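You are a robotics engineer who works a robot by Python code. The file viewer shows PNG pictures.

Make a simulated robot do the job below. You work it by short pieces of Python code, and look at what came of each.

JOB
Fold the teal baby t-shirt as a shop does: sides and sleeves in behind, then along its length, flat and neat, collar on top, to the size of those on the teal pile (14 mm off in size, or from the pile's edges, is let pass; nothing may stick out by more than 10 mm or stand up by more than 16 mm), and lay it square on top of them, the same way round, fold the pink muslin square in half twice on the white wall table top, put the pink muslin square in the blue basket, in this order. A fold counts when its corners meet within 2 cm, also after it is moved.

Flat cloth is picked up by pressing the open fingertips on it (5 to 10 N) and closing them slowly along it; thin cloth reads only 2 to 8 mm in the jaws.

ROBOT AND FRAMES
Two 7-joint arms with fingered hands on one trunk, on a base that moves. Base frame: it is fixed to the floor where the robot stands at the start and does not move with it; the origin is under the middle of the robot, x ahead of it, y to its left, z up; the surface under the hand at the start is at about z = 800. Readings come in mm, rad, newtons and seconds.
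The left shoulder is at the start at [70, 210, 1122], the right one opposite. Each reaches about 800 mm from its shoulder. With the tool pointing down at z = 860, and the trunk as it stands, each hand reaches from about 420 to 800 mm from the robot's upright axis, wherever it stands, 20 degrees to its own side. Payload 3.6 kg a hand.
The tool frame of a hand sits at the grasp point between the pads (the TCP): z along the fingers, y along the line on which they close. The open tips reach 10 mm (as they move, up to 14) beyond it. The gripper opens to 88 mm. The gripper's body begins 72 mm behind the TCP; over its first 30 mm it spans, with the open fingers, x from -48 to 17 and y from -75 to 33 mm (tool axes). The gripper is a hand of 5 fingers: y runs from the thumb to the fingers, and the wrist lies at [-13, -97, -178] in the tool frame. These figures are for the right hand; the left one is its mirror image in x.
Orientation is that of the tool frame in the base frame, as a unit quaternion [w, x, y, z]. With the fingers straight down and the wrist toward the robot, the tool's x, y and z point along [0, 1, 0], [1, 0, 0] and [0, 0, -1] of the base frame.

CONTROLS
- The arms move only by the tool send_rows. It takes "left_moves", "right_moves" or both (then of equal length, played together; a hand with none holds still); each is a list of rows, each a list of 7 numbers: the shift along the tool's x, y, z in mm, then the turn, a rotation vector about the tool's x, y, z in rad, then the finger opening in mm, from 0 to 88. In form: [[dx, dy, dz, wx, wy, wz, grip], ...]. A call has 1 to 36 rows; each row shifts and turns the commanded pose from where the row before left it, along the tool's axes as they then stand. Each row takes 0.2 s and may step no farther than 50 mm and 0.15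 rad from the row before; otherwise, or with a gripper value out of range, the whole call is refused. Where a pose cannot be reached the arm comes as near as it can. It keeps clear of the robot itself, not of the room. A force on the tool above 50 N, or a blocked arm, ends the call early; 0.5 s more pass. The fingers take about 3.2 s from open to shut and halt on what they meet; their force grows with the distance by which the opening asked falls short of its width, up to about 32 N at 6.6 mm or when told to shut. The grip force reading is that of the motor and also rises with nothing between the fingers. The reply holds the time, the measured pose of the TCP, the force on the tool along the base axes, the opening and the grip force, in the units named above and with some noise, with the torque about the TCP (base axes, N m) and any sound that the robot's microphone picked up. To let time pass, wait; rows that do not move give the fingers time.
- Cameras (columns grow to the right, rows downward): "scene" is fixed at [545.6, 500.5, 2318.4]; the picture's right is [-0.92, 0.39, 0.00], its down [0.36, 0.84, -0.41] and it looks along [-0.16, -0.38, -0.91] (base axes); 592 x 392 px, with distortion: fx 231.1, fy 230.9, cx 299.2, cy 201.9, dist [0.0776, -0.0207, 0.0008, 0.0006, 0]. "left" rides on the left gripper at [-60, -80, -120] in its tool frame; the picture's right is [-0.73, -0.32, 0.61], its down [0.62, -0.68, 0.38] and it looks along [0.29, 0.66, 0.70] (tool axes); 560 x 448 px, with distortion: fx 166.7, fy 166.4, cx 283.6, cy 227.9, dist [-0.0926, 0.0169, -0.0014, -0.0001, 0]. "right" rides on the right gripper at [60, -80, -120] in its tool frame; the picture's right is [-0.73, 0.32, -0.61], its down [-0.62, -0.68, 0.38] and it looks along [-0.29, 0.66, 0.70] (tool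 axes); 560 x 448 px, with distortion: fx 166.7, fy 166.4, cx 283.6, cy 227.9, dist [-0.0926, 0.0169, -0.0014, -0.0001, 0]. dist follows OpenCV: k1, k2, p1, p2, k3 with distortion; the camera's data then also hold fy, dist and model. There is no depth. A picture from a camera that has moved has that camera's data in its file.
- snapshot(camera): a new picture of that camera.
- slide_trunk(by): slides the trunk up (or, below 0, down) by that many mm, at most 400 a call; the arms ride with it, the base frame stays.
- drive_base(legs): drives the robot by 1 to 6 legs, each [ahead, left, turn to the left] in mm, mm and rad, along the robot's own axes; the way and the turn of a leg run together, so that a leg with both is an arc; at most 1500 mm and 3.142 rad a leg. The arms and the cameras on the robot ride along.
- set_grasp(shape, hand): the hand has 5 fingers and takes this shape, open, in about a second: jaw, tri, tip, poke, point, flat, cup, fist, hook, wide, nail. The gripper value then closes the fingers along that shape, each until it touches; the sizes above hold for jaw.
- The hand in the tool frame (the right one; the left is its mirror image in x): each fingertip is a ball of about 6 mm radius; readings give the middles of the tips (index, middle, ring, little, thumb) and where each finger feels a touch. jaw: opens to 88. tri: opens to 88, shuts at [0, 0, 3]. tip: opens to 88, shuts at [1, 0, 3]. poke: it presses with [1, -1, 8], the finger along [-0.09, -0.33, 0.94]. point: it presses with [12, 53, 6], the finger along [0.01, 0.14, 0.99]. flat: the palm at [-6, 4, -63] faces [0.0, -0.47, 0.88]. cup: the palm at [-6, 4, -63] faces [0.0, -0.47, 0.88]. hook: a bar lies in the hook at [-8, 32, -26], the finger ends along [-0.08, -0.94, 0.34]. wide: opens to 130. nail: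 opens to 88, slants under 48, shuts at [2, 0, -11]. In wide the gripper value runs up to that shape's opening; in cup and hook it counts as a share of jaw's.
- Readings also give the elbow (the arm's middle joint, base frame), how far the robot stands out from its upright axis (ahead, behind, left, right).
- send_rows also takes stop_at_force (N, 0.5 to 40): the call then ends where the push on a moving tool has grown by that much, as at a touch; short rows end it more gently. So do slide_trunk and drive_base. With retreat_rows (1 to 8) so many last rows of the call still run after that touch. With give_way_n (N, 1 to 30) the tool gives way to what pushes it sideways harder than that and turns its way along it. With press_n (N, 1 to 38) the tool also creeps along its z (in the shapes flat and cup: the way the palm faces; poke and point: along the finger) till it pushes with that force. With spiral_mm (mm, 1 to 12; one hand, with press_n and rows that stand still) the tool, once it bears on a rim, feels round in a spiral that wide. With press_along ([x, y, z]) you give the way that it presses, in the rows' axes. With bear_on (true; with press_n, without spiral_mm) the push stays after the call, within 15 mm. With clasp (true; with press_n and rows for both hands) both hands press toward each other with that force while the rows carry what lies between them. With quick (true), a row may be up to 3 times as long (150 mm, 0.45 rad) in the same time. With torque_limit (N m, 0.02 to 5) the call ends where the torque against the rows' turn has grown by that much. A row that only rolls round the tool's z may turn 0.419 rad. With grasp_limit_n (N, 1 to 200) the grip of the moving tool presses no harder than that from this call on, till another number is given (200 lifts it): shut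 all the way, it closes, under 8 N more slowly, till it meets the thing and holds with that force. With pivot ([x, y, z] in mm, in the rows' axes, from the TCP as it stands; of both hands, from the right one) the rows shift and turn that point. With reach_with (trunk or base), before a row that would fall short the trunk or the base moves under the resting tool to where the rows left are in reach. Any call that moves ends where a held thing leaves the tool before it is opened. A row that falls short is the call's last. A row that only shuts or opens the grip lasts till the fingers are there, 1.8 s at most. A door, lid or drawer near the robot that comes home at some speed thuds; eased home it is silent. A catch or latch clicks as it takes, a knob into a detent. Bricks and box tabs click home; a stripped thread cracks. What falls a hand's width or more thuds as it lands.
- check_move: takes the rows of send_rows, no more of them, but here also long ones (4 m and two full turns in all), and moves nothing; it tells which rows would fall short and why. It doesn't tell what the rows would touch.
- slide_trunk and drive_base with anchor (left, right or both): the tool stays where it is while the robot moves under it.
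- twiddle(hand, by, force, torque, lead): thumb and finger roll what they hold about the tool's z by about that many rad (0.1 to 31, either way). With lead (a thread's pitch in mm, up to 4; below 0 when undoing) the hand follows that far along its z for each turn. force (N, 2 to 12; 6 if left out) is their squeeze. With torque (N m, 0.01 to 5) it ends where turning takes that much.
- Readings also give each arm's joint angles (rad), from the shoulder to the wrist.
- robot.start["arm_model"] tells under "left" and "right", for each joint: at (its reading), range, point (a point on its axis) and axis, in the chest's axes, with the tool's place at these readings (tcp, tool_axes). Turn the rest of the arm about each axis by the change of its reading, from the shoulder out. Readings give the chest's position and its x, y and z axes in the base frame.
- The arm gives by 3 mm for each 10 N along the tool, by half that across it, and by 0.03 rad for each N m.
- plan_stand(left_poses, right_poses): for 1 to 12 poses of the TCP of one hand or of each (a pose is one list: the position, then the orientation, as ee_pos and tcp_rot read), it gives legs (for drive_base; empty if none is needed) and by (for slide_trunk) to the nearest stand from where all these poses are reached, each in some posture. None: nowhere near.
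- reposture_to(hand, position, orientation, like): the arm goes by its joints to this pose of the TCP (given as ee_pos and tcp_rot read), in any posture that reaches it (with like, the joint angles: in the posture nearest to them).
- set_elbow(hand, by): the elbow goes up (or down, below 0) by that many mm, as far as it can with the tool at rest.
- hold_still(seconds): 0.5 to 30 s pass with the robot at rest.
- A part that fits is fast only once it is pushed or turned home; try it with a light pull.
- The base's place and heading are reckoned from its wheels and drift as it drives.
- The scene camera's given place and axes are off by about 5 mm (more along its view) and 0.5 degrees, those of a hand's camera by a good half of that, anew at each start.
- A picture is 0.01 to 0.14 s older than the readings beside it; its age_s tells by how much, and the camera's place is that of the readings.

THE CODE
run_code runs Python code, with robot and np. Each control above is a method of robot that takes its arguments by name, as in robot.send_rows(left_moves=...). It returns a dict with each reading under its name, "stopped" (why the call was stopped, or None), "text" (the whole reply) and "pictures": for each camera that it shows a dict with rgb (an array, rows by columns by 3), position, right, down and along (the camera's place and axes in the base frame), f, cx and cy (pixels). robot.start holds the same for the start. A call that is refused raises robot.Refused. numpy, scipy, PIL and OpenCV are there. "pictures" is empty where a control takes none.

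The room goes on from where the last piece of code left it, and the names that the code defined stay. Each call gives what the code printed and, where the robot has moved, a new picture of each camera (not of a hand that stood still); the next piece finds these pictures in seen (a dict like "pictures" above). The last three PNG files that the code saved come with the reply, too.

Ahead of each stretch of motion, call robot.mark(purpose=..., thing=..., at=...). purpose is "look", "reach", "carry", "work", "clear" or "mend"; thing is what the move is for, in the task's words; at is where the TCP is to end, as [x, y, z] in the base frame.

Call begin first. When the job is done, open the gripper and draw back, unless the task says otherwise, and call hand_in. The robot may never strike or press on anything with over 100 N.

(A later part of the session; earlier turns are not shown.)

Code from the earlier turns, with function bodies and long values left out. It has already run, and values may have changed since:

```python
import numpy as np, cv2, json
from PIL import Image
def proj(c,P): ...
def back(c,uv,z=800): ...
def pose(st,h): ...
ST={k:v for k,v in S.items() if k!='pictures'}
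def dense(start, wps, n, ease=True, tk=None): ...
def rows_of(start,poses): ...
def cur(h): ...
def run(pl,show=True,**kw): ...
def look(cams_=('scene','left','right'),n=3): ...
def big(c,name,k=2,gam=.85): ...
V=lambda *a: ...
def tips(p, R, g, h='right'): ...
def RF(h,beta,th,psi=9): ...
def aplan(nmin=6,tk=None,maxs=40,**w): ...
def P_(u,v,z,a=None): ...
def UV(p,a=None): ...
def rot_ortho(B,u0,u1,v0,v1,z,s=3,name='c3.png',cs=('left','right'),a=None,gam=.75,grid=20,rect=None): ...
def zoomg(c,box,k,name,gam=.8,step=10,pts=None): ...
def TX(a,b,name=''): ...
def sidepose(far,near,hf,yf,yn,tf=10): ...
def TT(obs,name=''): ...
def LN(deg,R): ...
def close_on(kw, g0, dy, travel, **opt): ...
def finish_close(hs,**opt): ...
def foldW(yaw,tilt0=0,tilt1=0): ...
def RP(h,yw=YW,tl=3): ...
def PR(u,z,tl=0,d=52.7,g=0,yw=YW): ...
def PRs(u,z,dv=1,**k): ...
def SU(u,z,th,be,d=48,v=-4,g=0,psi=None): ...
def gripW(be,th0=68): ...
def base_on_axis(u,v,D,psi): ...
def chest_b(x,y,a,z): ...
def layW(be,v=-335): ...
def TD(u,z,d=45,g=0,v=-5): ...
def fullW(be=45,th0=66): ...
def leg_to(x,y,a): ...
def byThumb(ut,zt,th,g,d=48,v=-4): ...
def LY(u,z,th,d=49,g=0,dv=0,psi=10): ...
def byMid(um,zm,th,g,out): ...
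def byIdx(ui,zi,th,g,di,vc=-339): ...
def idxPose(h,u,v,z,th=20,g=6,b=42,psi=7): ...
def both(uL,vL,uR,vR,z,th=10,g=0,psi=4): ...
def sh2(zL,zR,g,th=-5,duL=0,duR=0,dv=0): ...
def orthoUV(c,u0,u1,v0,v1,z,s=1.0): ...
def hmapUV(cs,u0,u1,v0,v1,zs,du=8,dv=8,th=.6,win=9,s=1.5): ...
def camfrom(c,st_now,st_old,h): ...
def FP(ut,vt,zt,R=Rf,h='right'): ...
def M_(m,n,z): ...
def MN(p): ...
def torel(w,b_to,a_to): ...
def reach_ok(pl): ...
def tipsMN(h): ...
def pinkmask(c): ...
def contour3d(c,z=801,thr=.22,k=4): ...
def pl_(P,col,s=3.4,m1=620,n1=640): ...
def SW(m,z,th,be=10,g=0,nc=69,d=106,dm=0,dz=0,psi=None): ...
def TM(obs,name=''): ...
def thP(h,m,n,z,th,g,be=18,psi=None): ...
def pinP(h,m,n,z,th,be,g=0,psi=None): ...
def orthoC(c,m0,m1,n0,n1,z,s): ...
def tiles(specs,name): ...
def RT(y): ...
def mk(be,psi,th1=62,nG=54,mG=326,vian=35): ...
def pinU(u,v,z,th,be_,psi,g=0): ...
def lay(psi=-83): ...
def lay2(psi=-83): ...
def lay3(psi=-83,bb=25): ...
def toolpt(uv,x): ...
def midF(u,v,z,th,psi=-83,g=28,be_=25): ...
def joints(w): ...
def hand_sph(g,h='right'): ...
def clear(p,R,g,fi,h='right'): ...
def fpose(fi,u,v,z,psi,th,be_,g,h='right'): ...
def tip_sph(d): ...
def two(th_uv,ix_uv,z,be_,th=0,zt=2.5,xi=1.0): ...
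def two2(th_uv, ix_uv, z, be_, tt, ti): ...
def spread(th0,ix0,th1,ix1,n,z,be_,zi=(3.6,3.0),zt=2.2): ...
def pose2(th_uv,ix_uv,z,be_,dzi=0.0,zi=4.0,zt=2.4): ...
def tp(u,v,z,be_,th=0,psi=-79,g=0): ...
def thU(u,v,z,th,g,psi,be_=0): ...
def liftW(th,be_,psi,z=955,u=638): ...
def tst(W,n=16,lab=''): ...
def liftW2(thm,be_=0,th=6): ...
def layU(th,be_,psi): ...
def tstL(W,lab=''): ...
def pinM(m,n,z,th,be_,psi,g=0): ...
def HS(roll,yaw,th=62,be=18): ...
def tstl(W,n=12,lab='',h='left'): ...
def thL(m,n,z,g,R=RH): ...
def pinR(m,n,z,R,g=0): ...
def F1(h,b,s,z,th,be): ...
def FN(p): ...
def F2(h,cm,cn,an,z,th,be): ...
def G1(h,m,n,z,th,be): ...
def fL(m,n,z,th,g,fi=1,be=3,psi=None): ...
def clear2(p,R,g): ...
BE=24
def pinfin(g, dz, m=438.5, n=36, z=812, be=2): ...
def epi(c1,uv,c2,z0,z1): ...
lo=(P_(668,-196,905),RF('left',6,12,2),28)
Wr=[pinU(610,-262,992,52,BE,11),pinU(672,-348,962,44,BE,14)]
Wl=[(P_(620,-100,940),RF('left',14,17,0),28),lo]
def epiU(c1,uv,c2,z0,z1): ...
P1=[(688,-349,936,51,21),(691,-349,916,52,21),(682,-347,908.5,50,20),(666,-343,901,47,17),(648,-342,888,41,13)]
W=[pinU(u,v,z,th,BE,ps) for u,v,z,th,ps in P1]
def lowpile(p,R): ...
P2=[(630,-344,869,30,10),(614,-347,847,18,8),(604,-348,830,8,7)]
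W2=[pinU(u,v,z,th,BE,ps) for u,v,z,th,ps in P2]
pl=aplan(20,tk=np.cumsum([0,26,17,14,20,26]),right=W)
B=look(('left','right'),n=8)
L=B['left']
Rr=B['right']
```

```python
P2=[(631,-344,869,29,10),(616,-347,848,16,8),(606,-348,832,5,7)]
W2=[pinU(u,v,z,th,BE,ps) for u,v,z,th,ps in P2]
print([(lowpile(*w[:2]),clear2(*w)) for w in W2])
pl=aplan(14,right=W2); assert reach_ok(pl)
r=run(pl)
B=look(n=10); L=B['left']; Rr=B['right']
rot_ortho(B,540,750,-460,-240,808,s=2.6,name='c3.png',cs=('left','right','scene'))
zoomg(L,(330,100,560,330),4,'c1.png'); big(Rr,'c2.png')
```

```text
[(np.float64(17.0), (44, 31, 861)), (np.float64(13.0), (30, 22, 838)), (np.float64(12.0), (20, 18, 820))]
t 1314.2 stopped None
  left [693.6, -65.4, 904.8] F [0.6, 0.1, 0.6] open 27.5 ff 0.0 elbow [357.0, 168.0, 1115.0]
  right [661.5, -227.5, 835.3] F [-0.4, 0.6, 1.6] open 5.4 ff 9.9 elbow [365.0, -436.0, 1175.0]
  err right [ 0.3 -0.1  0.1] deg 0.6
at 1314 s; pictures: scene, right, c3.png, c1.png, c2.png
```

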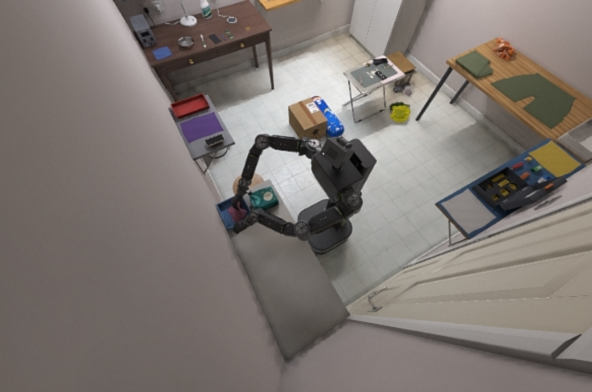

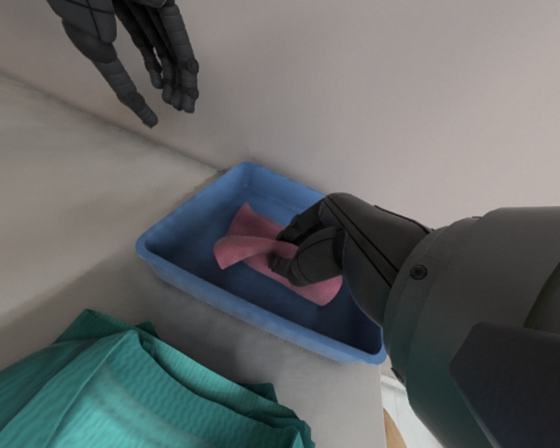

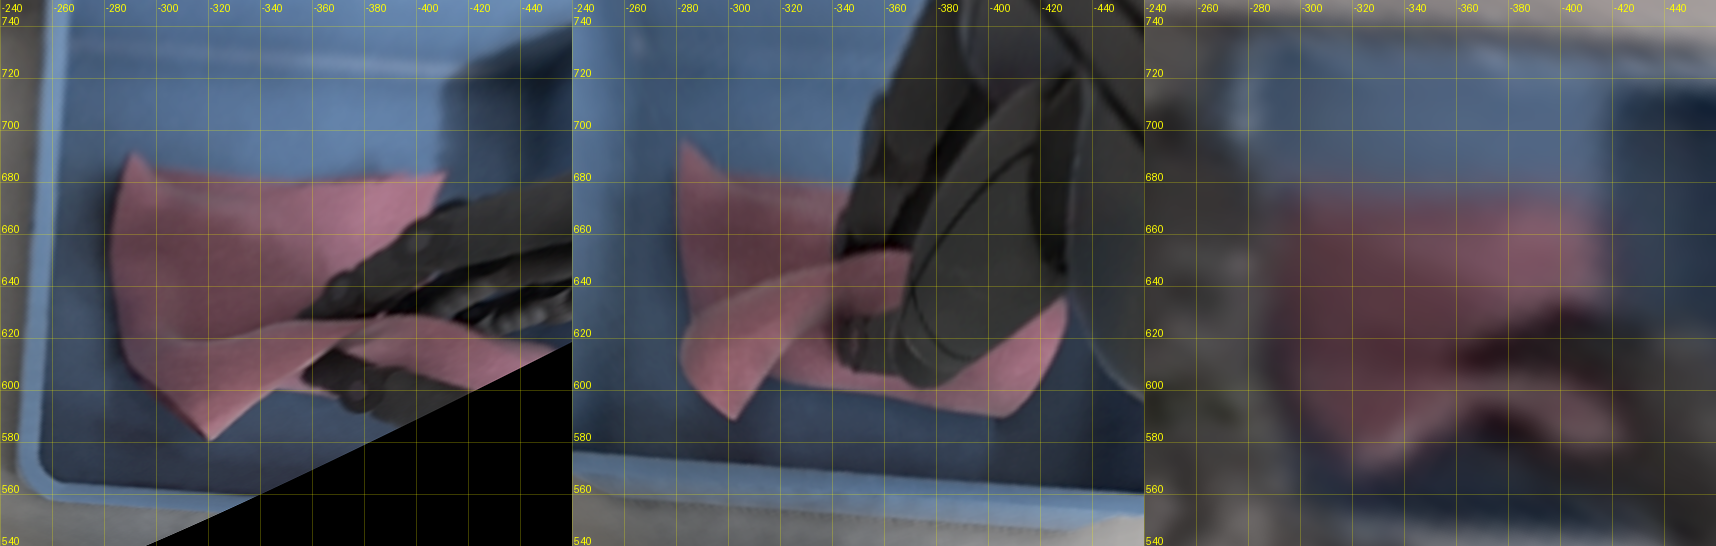

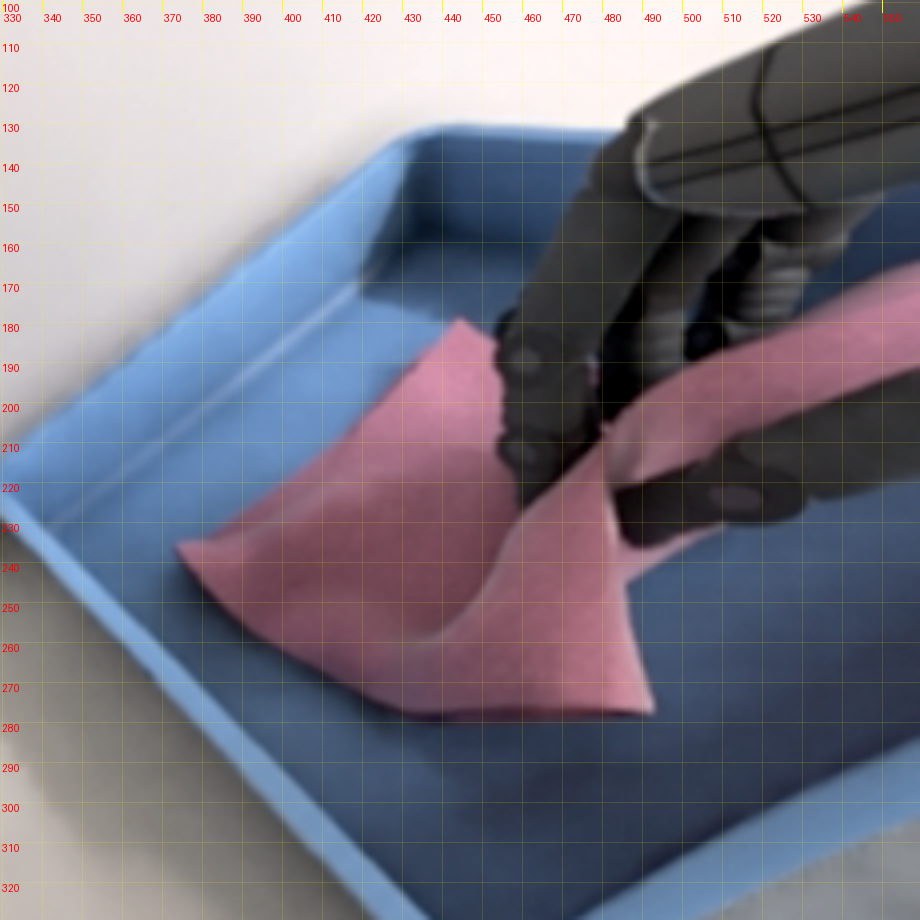

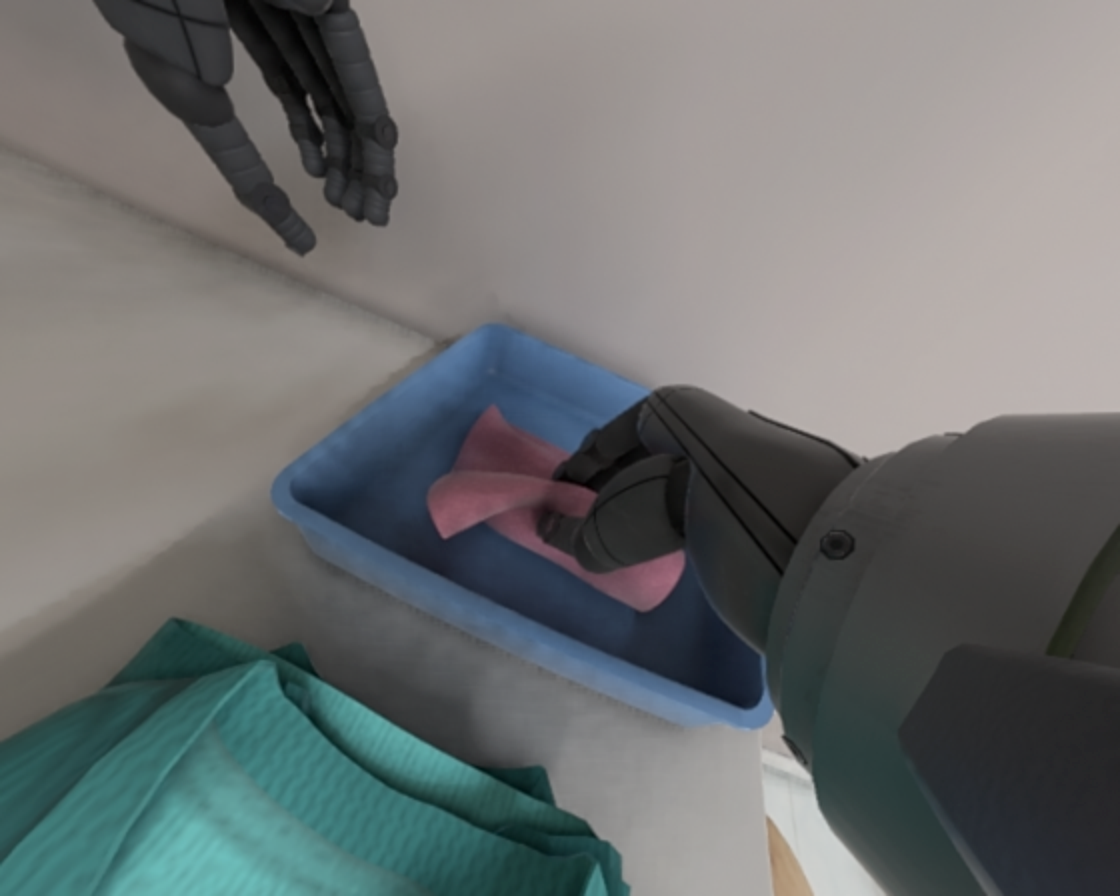

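```python
W2=[pinU(611,-348.5,826,6,BE,7),pinU(618,-349,822.5,8,BE,7)]
print([(lowpile(*w[:2]),clear2(*w)) for w in W2])
pl=aplan(8,right=W2); assert reach_ok(pl)
r=run(pl)
B=look(('left','right'),n=10); L=B['left']; Rr=B['right']
rot_ortho(B,540,750,-460,-240,808,s=2.6,name='c3.png',cs=('left','right'))
zoomg(L,(330,100,560,330),4,'c1.png'); zoomg(Rr,(190,180,360,330),6,'c2.png')
```

```text
[(np.float64(7.0), (20, 18, 814)), (np.float64(5.0), (20, 20, 811))]
t 1316.0 stopped None
  left [693.7, -65.5, 904.5] F [0.8, 0.0, 0.8] open 27.5 ff 0.1 elbow [357.0, 168.0, 1115.0]
  right [672.6, -226.7, 825.4] F [-0.6, 0.7, 2.1] open 5.8 ff 9.8 elbow [366.0, -434.0, 1157.0]
  err right [-0.4 -0.6 -0.3] deg 0.7
at 1316 s; pictures: scene, right, c3.png, c1.png, c2.png
```

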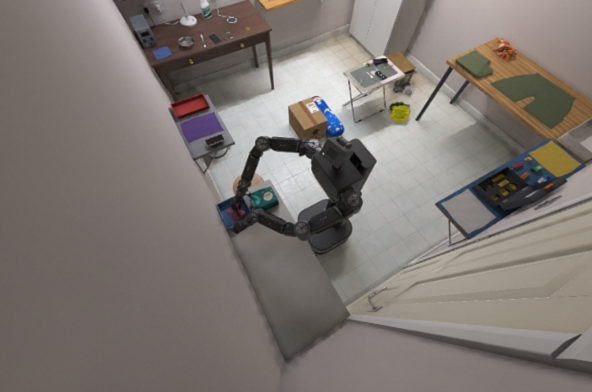

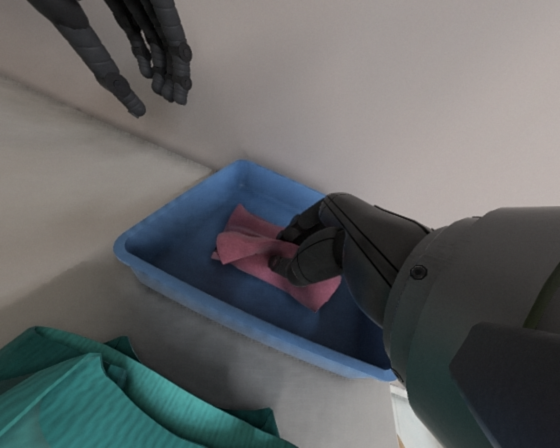

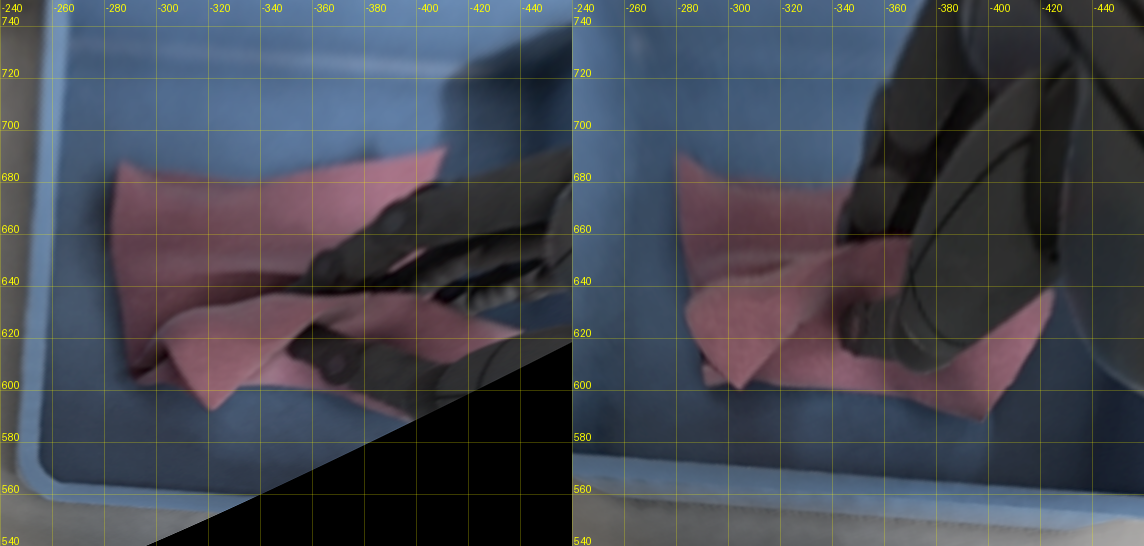

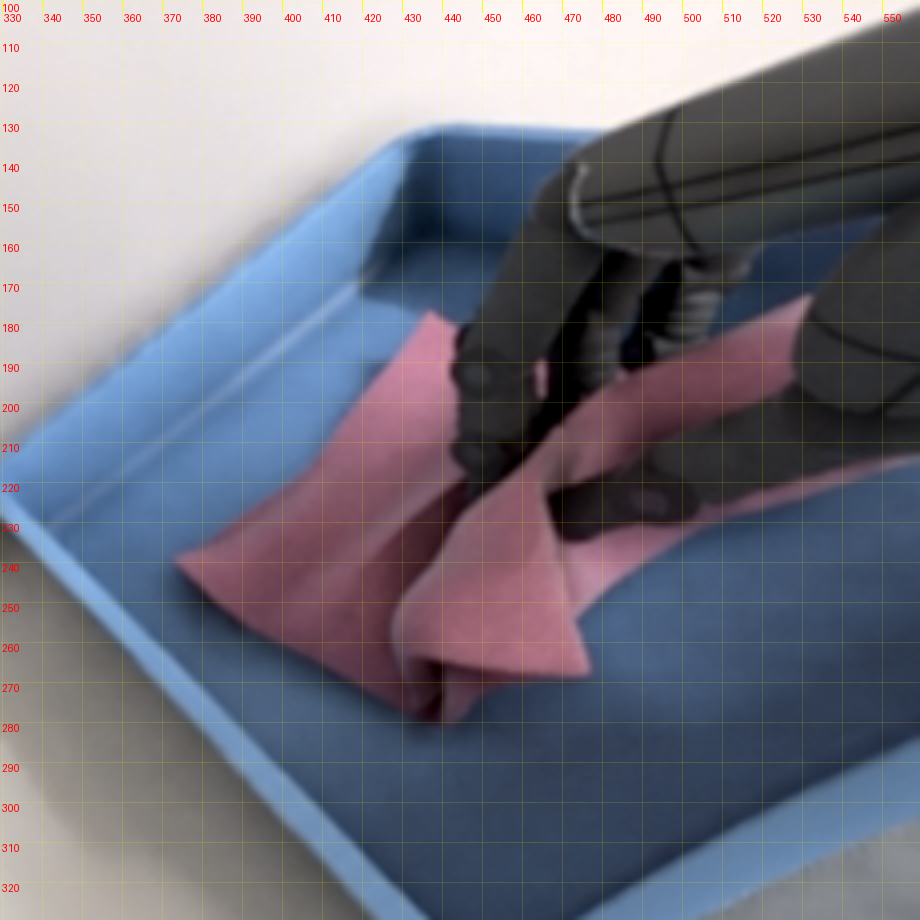

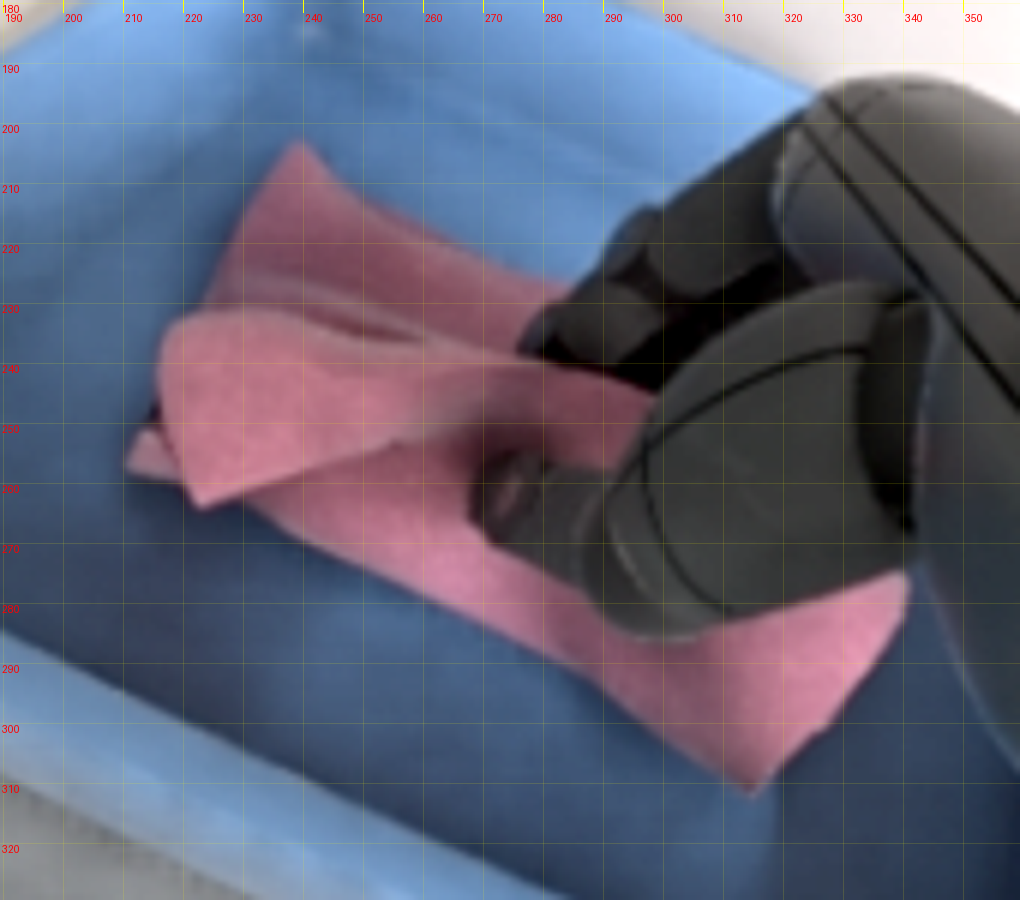

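```python
Pu=[(612,-348,838,10,7),(630,-346,868,28,10),(660,-346,903,44,15),(684,-349,922,51,21),(693,-350,920,52,22)]
Wu=[pinU(u,v,z,th,BE,ps) for u,v,z,th,ps in Pu]
print([(lowpile(*w[:2]),clear2(*w)) for w in Wu])
pl=aplan(20,right=Wu); assert reach_ok(pl)
robot.mark(purpose='mend',thing='pink muslin square, lay it farther into the basket',at=P_(622,-348,836).round().tolist())
r=run(pl)
B=look(('left','right'),n=8); L=B['left']; Rr=B['right']
zoomg(L,(320,50,520,260),5,'c1.png'); zoomg(Rr,(180,200,360,400),5,'c2.png')
```

```text
[(np.float64(12.0), (25, 20, 827)), (np.float64(18.0), (44, 30, 859)), (np.float64(34.0), (67, 58, 893)), (np.float64(31.0), (89, 85, 910)), (np.float64(25.0), (92, 91, 908))]
t 1320.4 stopped None
  left [693.7, -65.3, 904.7] F [0.8, 0.1, 1.0] open 27.5 ff 0.1 elbow [357.0, 168.0, 1115.0]
  right [744.3, -213.8, 922.7] F [-0.5, 0.0, 1.3] open 5.8 ff 10.0 elbow [311.0, -388.0, 974.0]
  err right [-0.9 -0.2  0.7] deg 0.5
at 1321 s; pictures: scene, right, c1.png, c2.png
```

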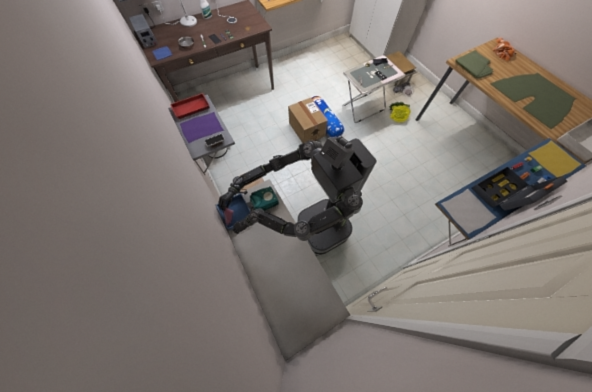

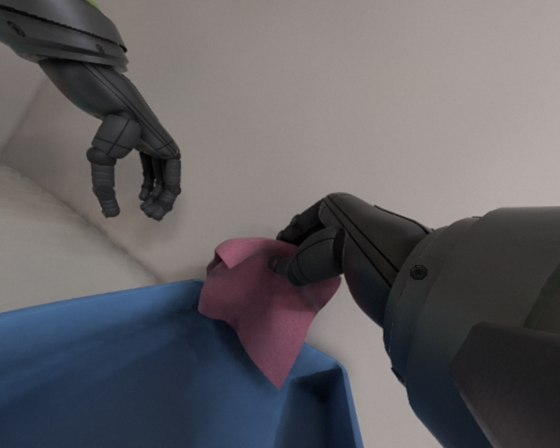

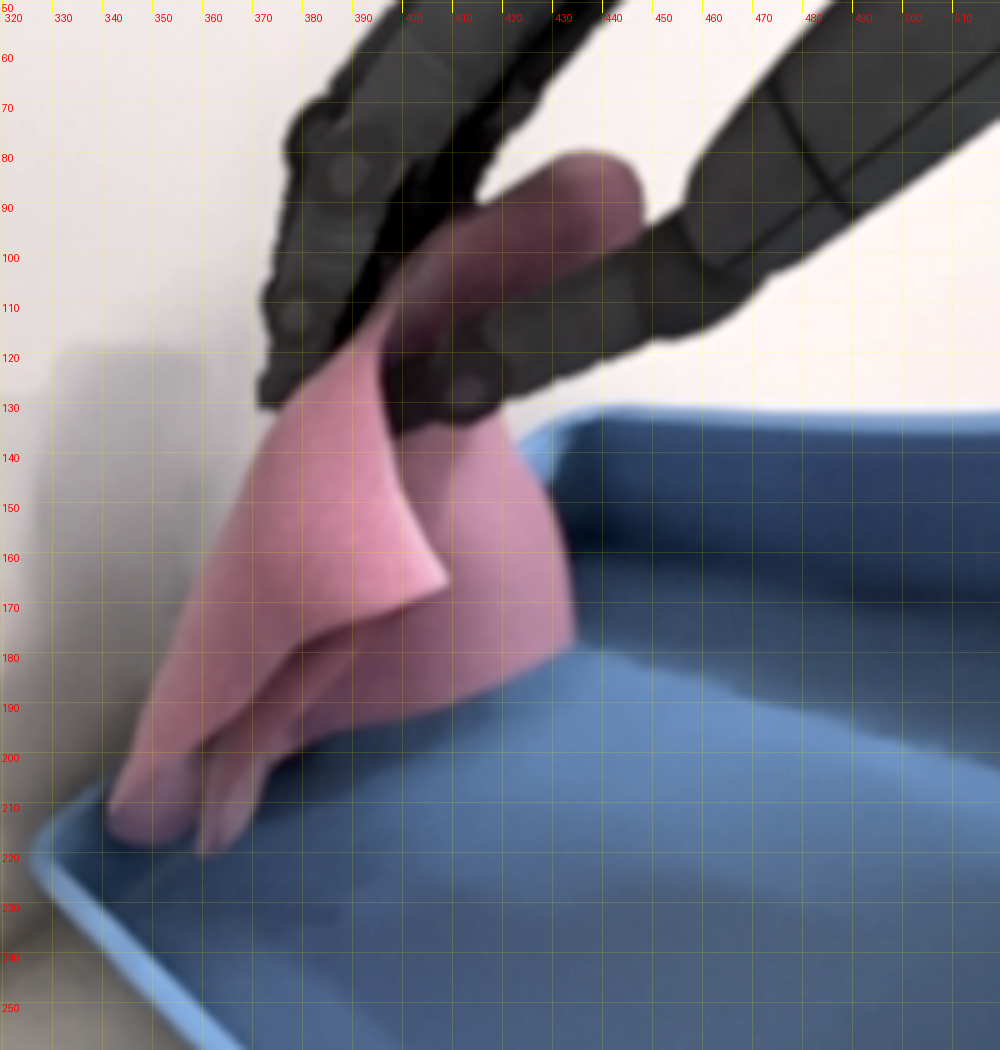

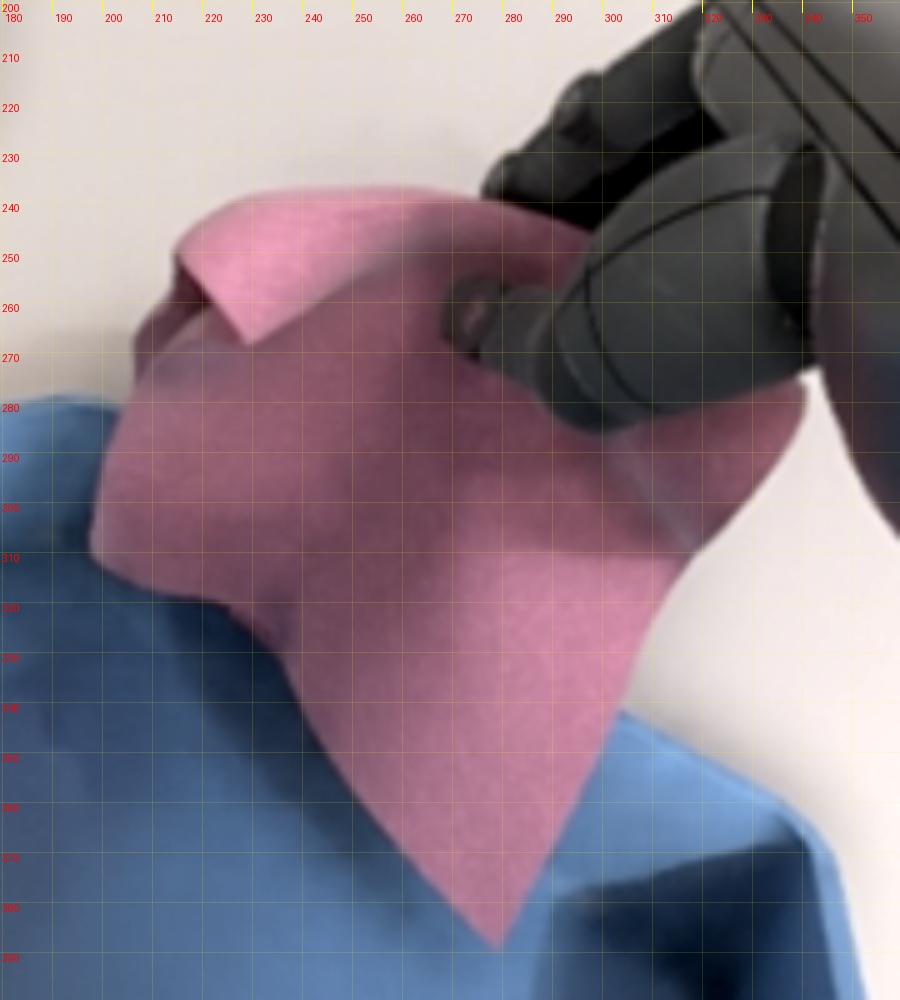

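```python
P1=[(692,-349,912,52,21.5),(682,-347,904,50,19),(666,-344,890,45,15),(648,-344,871,35,11),(632,-346,852,25,8),(619,-348,837,17,7)]
W=[pinU(u,v,z,th,BE,ps) for u,v,z,th,ps in P1]
print([(lowpile(*w[:2]),clear2(*w)) for w in W])
pl=aplan(24,tk=np.cumsum([0,10,14,23,28,27,23]),right=W); assert reach_ok(pl)
robot.mark(purpose='carry',thing='pink muslin square, into the blue basket',at=W[-1][0].round().tolist())
r=run(pl)
B=look(('left','right'),n=10); L=B['left']; Rr=B['right']
rot_ortho(B,540,750,-460,-240,808,s=2.6,name='c3.png',cs=('left','right'))
zoomg(L,(330,100,560,330),4,'c1.png'); zoomg(Rr,(190,180,360,330),6,'c2.png')
```

```text
[(np.float64(17.0), (85, 86, 900)), (np.float64(16.0), (73, 73, 893)), (np.float64(18.0), (57, 54, 880)), (np.float64(19.0), (44, 38, 862)), (np.float64(9.0), (33, 25, 843)), (np.float64(2.0), (23, 16, 827))]
t 1326.3 stopped None
  left [693.6, -65.4, 904.8] F [0.7, 0.0, 0.6] open 27.5 ff 0.1 elbow [357.0, 168.0, 1115.0]
  right [674.0, -225.6, 840.9] F [-0.1, 0.6, 1.3] open 5.8 ff 9.9 elbow [341.0, -464.0, 1125.0]
  err right [ 0.7 -0.6  0.8] deg 0.4
at 1326 s; pictures: scene, right, c3.png, c1.png, c2.png
```

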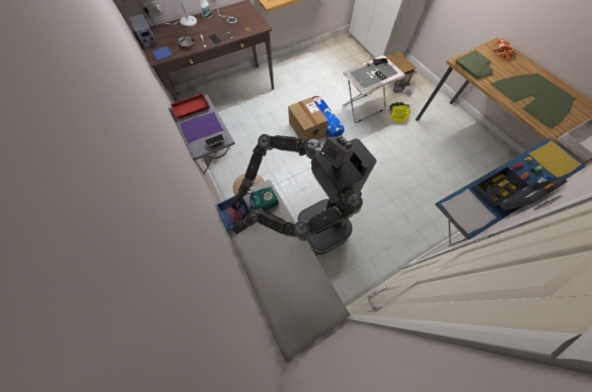

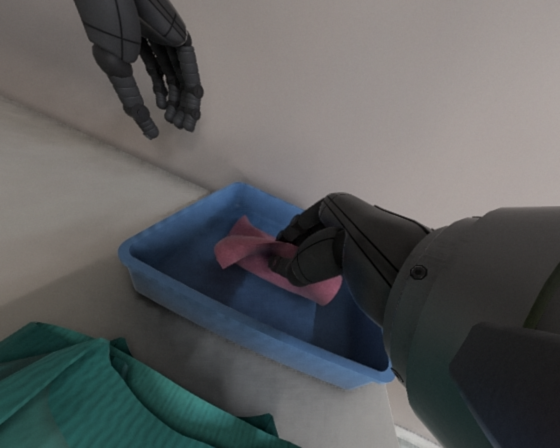

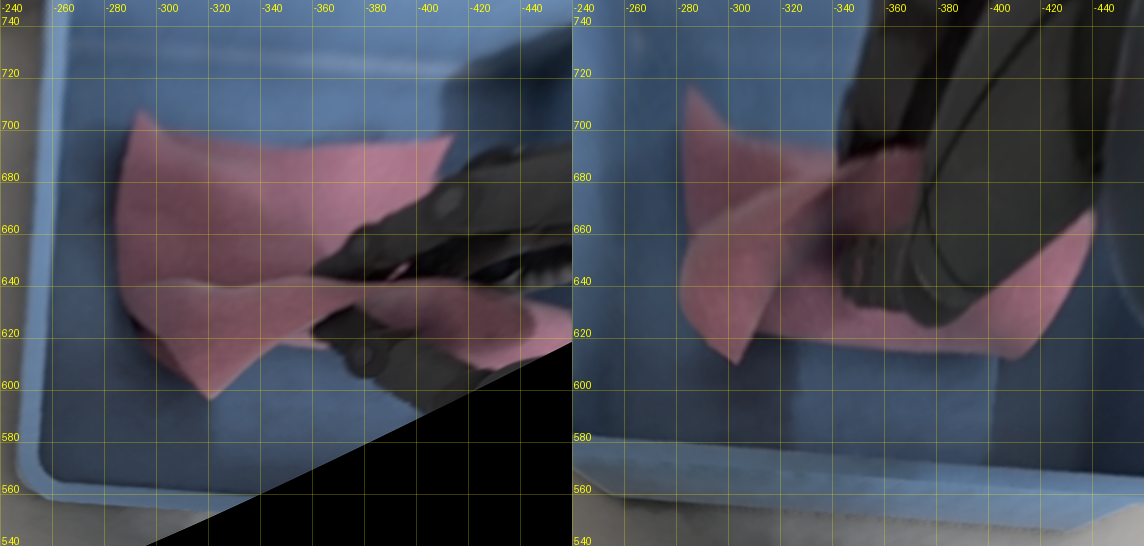

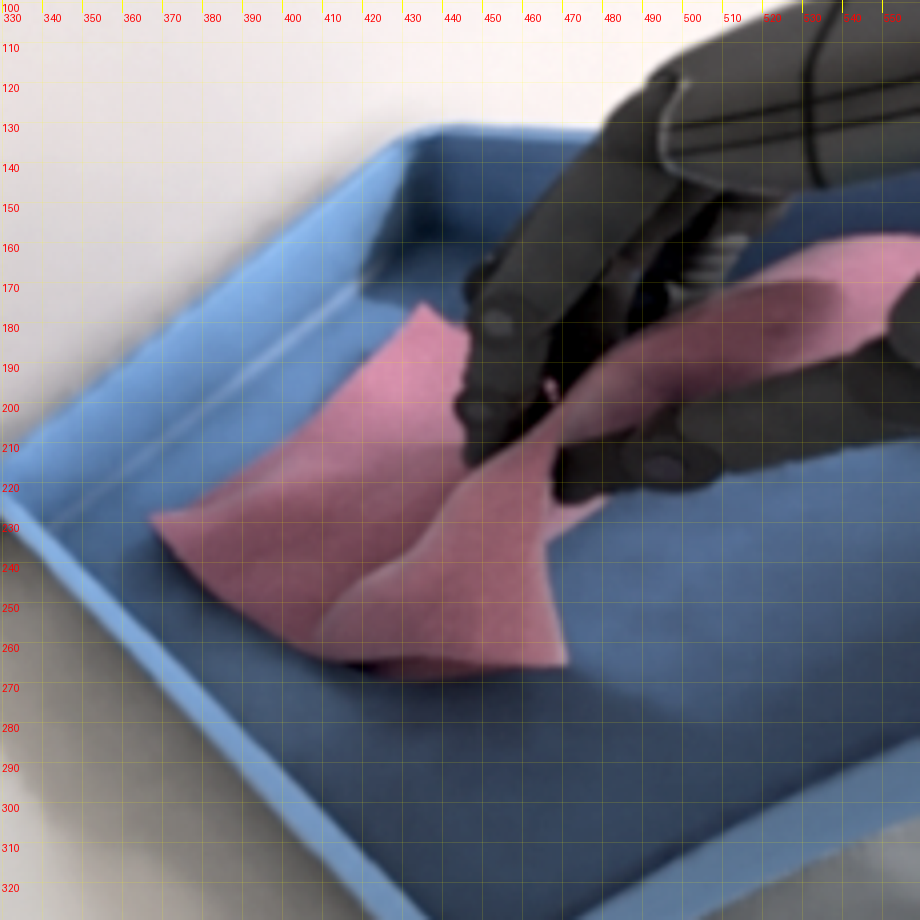

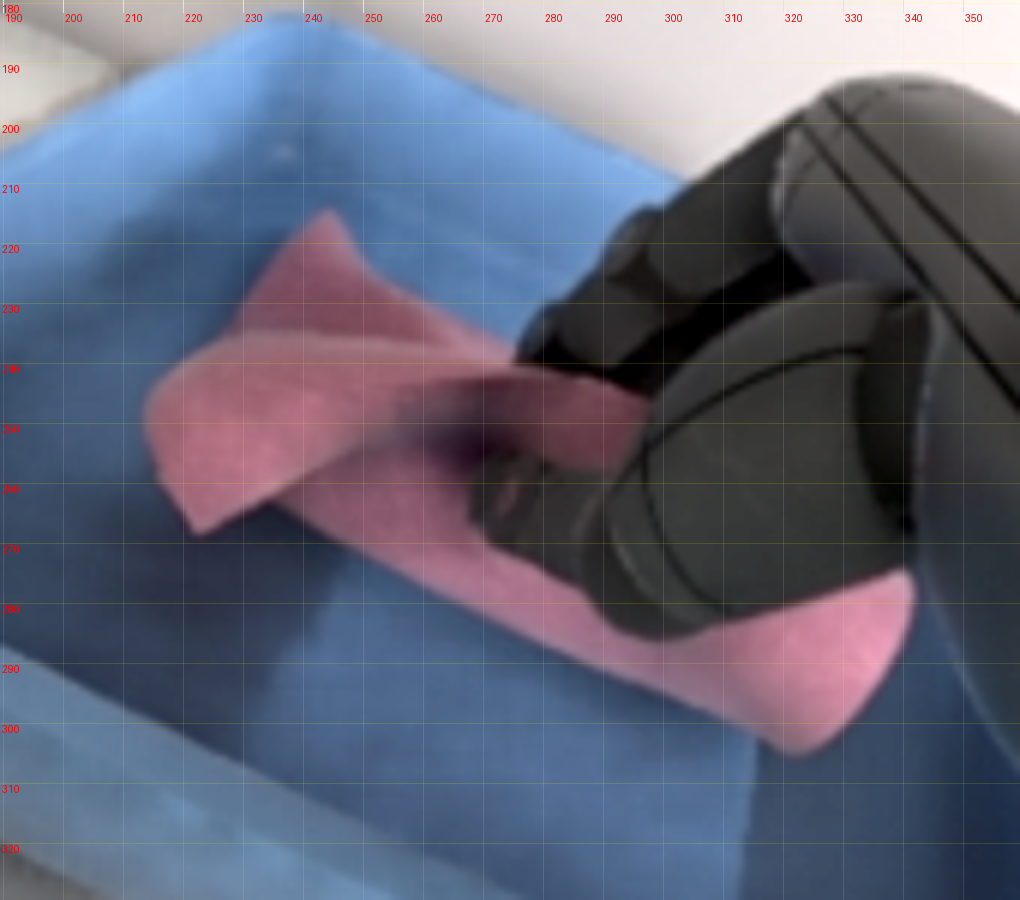

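```python
a=pinU(611,-348,831,11,BE,7); b=pinU(603,-347.5,826,5,BE,7)
q=dense(cur('right'),[a,b],8,True,None)
o1=pinU(603,-347.5,826,2,BE,7,26)
q+=[(b[0],b[1],26)]+dense((b[0],b[1],26),[o1],4,False,None)
o2=pinU(593,-346.5,833,-5,BE,7,28); o3=pinU(590,-346,850,-7,BE,7,28); o4=pinU(596,-346,885,-5,BE,7,28)
q+=dense(o1,[o2,o3,o4],13,True,[0,.36,.64,1])
print([(lowpile(*w[:2]),)+clear2(*w) for w in q]); print([UV(tips(*w))[4].round().tolist() for w in q][7:])
assert reach_ok({'right':q})
r=run({'right':q[:8]})
robot.mark(purpose='clear',thing='pink muslin square',at=o4[0].round().tolist())
r=run({'right':q[8:]})
B=look(n=10); L=B['left']; Rr=B['right']
rot_ortho(B,540,750,-460,-240,808,s=2.6,name='c3.png',cs=('left','right','scene'))
zoomg(L,(330,100,560,330),4,'c1.png'); zoomg(Rr,(170,180,370,380),5,'c2.png')
```

```text
[(np.float64(3.0), 23, 16, 827), (np.float64(3.0), 22, 16, 826), (np.float64(3.0), 21, 15, 823), (np.float64(3.0), 19, 14, 820), (np.float64(4.0), 17, 13, 817), (np.float64(4.0), 16, 13, 815), (np.float64(5.0), 15, 13, 814), (np.float64(5.0), 14, 12, 814), (np.float64(5.0), 8, 11, 815), (np.float64(6.0), 9, 12, 815), (np.float64(7.0), 9, 13, 815), (np.float64(8.0), 10, 14, 814), (np.float64(9.0), 10, 15, 814), (np.float64(10.0), 9, 15, 814), (np.float64(11.0), 9, 15, 814), (np.float64(12.0), 8, 16, 814), (np.float64(15.0), 8, 17, 815), (np.float64(20.0), 6, 18, 817), (np.float64(26.0), 8, 21, 821), (np.float64(35.0), 11, 23, 830), (np.float64(45.0), 16, 26, 839), (np.float64(54.0), 24, 31, 849), (np.float64(62.0), 32, 35, 858), (np.float64(68.0), 38, 39, 864), (np.float64(72.0), 41, 42, 868), (np.float64(75.0), 44, 44, 871)]
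[[596.0, -348.0, 827.0], [583.0, -347.0, 826.0], [583.0, -347.0, 826.0], [583.0, -347.0, 827.0], [583.0, -347.0, 827.0], [583.0, -347.0, 827.0], [582.0, -347.0, 827.0], [581.0, -347.0, 828.0], [579.0, -347.0, 829.0], [576.0, -346.0, 831.0], [573.0, -346.0, 835.0], [571.0, -346.0, 840.0], [570.0, -345.0, 849.0], [570.0, -345.0, 858.0], [571.0, -345.0, 868.0], [572.0, -345.0, 876.0], [574.0, -345.0, 882.0], [575.0, -345.0, 886.0], [575.0, -345.0, 889.0]]
right hand would fall short: row 19, 21, 26 (row 19: joint 3, 7 at its end (1 is at the shoulder); short by 7.0 mm and 0.035 rad; another posture of the arm reaches the last pose; with reach_with the robot looks for a place from which the rows are in reach)
right fingertips at the last pose, as now bent (base frame): [[659.0, -221.0, 886.0], [659.0, -234.0, 880.0], [656.0, -248.0, 878.0], [659.0, -263.0, 882.0], [647.0, -227.0, 887.0]]
Traceback (most recent call last):
  File "code474", line 8, in <module>
    assert reach_ok({'right':q})
           ~~~~~~~~^^^^^^^^^^^^^
AssertionError
at 1326 s; pictures: scene
```

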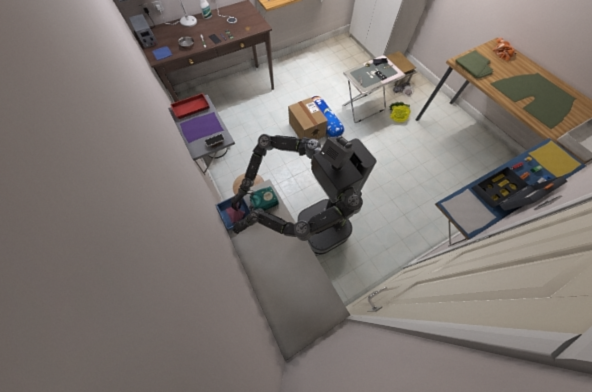

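```python
B=look()
Image.fromarray(B['left']['rgb']).resize((1120,896),Image.BICUBIC).save('c1.png')
Image.fromarray(B['right']['rgb']).resize((1120,896),Image.BICUBIC).save('c2.png')
rot_ortho(B,540,750,-460,-240,808)
print(UV(cur('right')[0]), ST['right_opening'], ST.get('right_joints'))
print([k for k in ST.keys()])
a=pinU(611,-348,831,11,BE,7); b=pinU(603,-347.5,826,5,BE,7)
def ck(W,ns,lab):
    st=cur('right'); rows=[]; PL=[]
    for w,n in zip(W,ns):
        pl=dense(st,w,n); PL+=pl; st=pl[-1]
    rows=rows_of(cur('right'),PL)
    t=robot.check_move(right_moves=rows)['text']
    print(lab,len(rows),'OK' if 'every row is in reach' in t else t[:300])
    return PL
for th,be,psi in [(2,24,7),(0,24,7),(0,15,7),(-3,12,7),(-5,8,4),(-5,15,0),(0,20,0)]:
    o1=pinU(603,-347.5,826,3,BE,7,26)
    o2=pinU(593,-346.5,833,th,be,psi,28); o3=pinU(590,-346,850,th,be,psi,28); o4=pinU(596,-346,885,th,be,psi,28)
    PL=ck([[a,b],[o1],[o2,o3,o4]],[8,5,10],str((th,be,psi)))
    print('   ',[ (clear2(*p),lowpile(p[0],p[1])) for p in (b,o1,o2,o3,o4)])
```

```text
[ 618.6 -350.1  840.9] 5.8 None
['stopped', 'text', 't', 'left_ee_pos', 'left_tcp_rot', 'left_contact_force', 'left_ft_torque', 'left_opening', 'left_finger_force', 'left_shape', 'left_fingertips', 'left_joint angles', 'left_elbow', 'right_ee_pos', 'right_tcp_rot', 'right_contact_force', 'right_ft_torque', 'right_opening', 'right_finger_force', 'right_shape', 'right_fingertips', 'right_joint angles', 'right_elbow', 'trunk travel left (down, up)', 'robot x, y, heading', 'stands out', 'chest position', 'chest axes', 'arm_model', "left joints allow a turn about the tool's z of", "right joints allow a turn about the tool's z of", 'left_mean force', 'right_mean force', 'left_still pressing with', 'right_still pressing with', 'stopped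 in row 5 (left hand)', 'right hand out of reach, approached as far as the arm can', 'left hand out of reach, approached as far as the arm can', 'stopped in row 4 (right hand)', 'right_touch', 'left_touch', 'stopped in row 13 (left hand)', 'stopped in row 5 (right hand)', 'stopped in row 14 (left hand)', 'stopped in row 7 (right hand)', 'stopped in row 12 (right hand)']
(2, 24, 7) 23 OK
    [((14, 12, 814), np.float64(5.0)), ((9, 14, 814), np.float64(8.0)), ((3, 11, 821), np.float64(15.0)), ((11, 18, 838), np.float64(32.0)), ((42, 40, 873), np.float64(67.0))]
(0, 24, 7) 23 OK
    [((14, 12, 814), np.float64(5.0)), ((9, 14, 814), np.float64(8.0)), ((4, 14, 820), np.float64(17.0)), ((12, 20, 837), np.float64(34.0)), ((42, 41, 872), np.float64(69.0))]
(0, 15, 7) 23 OK
    [((14, 12, 814), np.float64(5.0)), ((9, 14, 814), np.float64(8.0)), ((5, 17, 824), np.float64(24.0)), ((12, 21, 841), np.float64(41.0)), ((42, 42, 876), np.float64(76.0))]
(-3, 12, 7) 23 OK
    [((14, 12, 814), np.float64(5.0)), ((9, 14, 814), np.float64(8.0)), ((6, 20, 824), np.float64(29.0)), ((13, 24, 841), np.float64(46.0)), ((43, 44, 876), np.float64(81.0))]
(-5, 8, 4) 23 OK
    [((14, 12, 814), np.float64(5.0)), ((9, 14, 814), np.float64(8.0)), ((7, 23, 824), np.float64(34.0)), ((13, 25, 841), np.float64(50.0)), ((44, 45, 876), np.float64(85.0))]
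(-5, 15, 0) 23 OK
    [((14, 12, 814), np.float64(5.0)), ((9, 14, 814), np.float64(8.0)), ((7, 21, 822), np.float64(29.0)), ((13, 24, 839), np.float64(46.0)), ((44, 44, 874), np.float64(81.0))]
(0, 20, 0) 23 OK
    [((14, 12, 814), np.float64(5.0)), ((9, 14, 814), np.float64(8.0)), ((4, 13, 822), np.float64(20.0)), ((12, 20, 839), np.float64(37.0)), ((42, 41, 874), np.float64(72.0))]
at 1326 s; pictures: scene, c1.png, c2.png, c3.png
```

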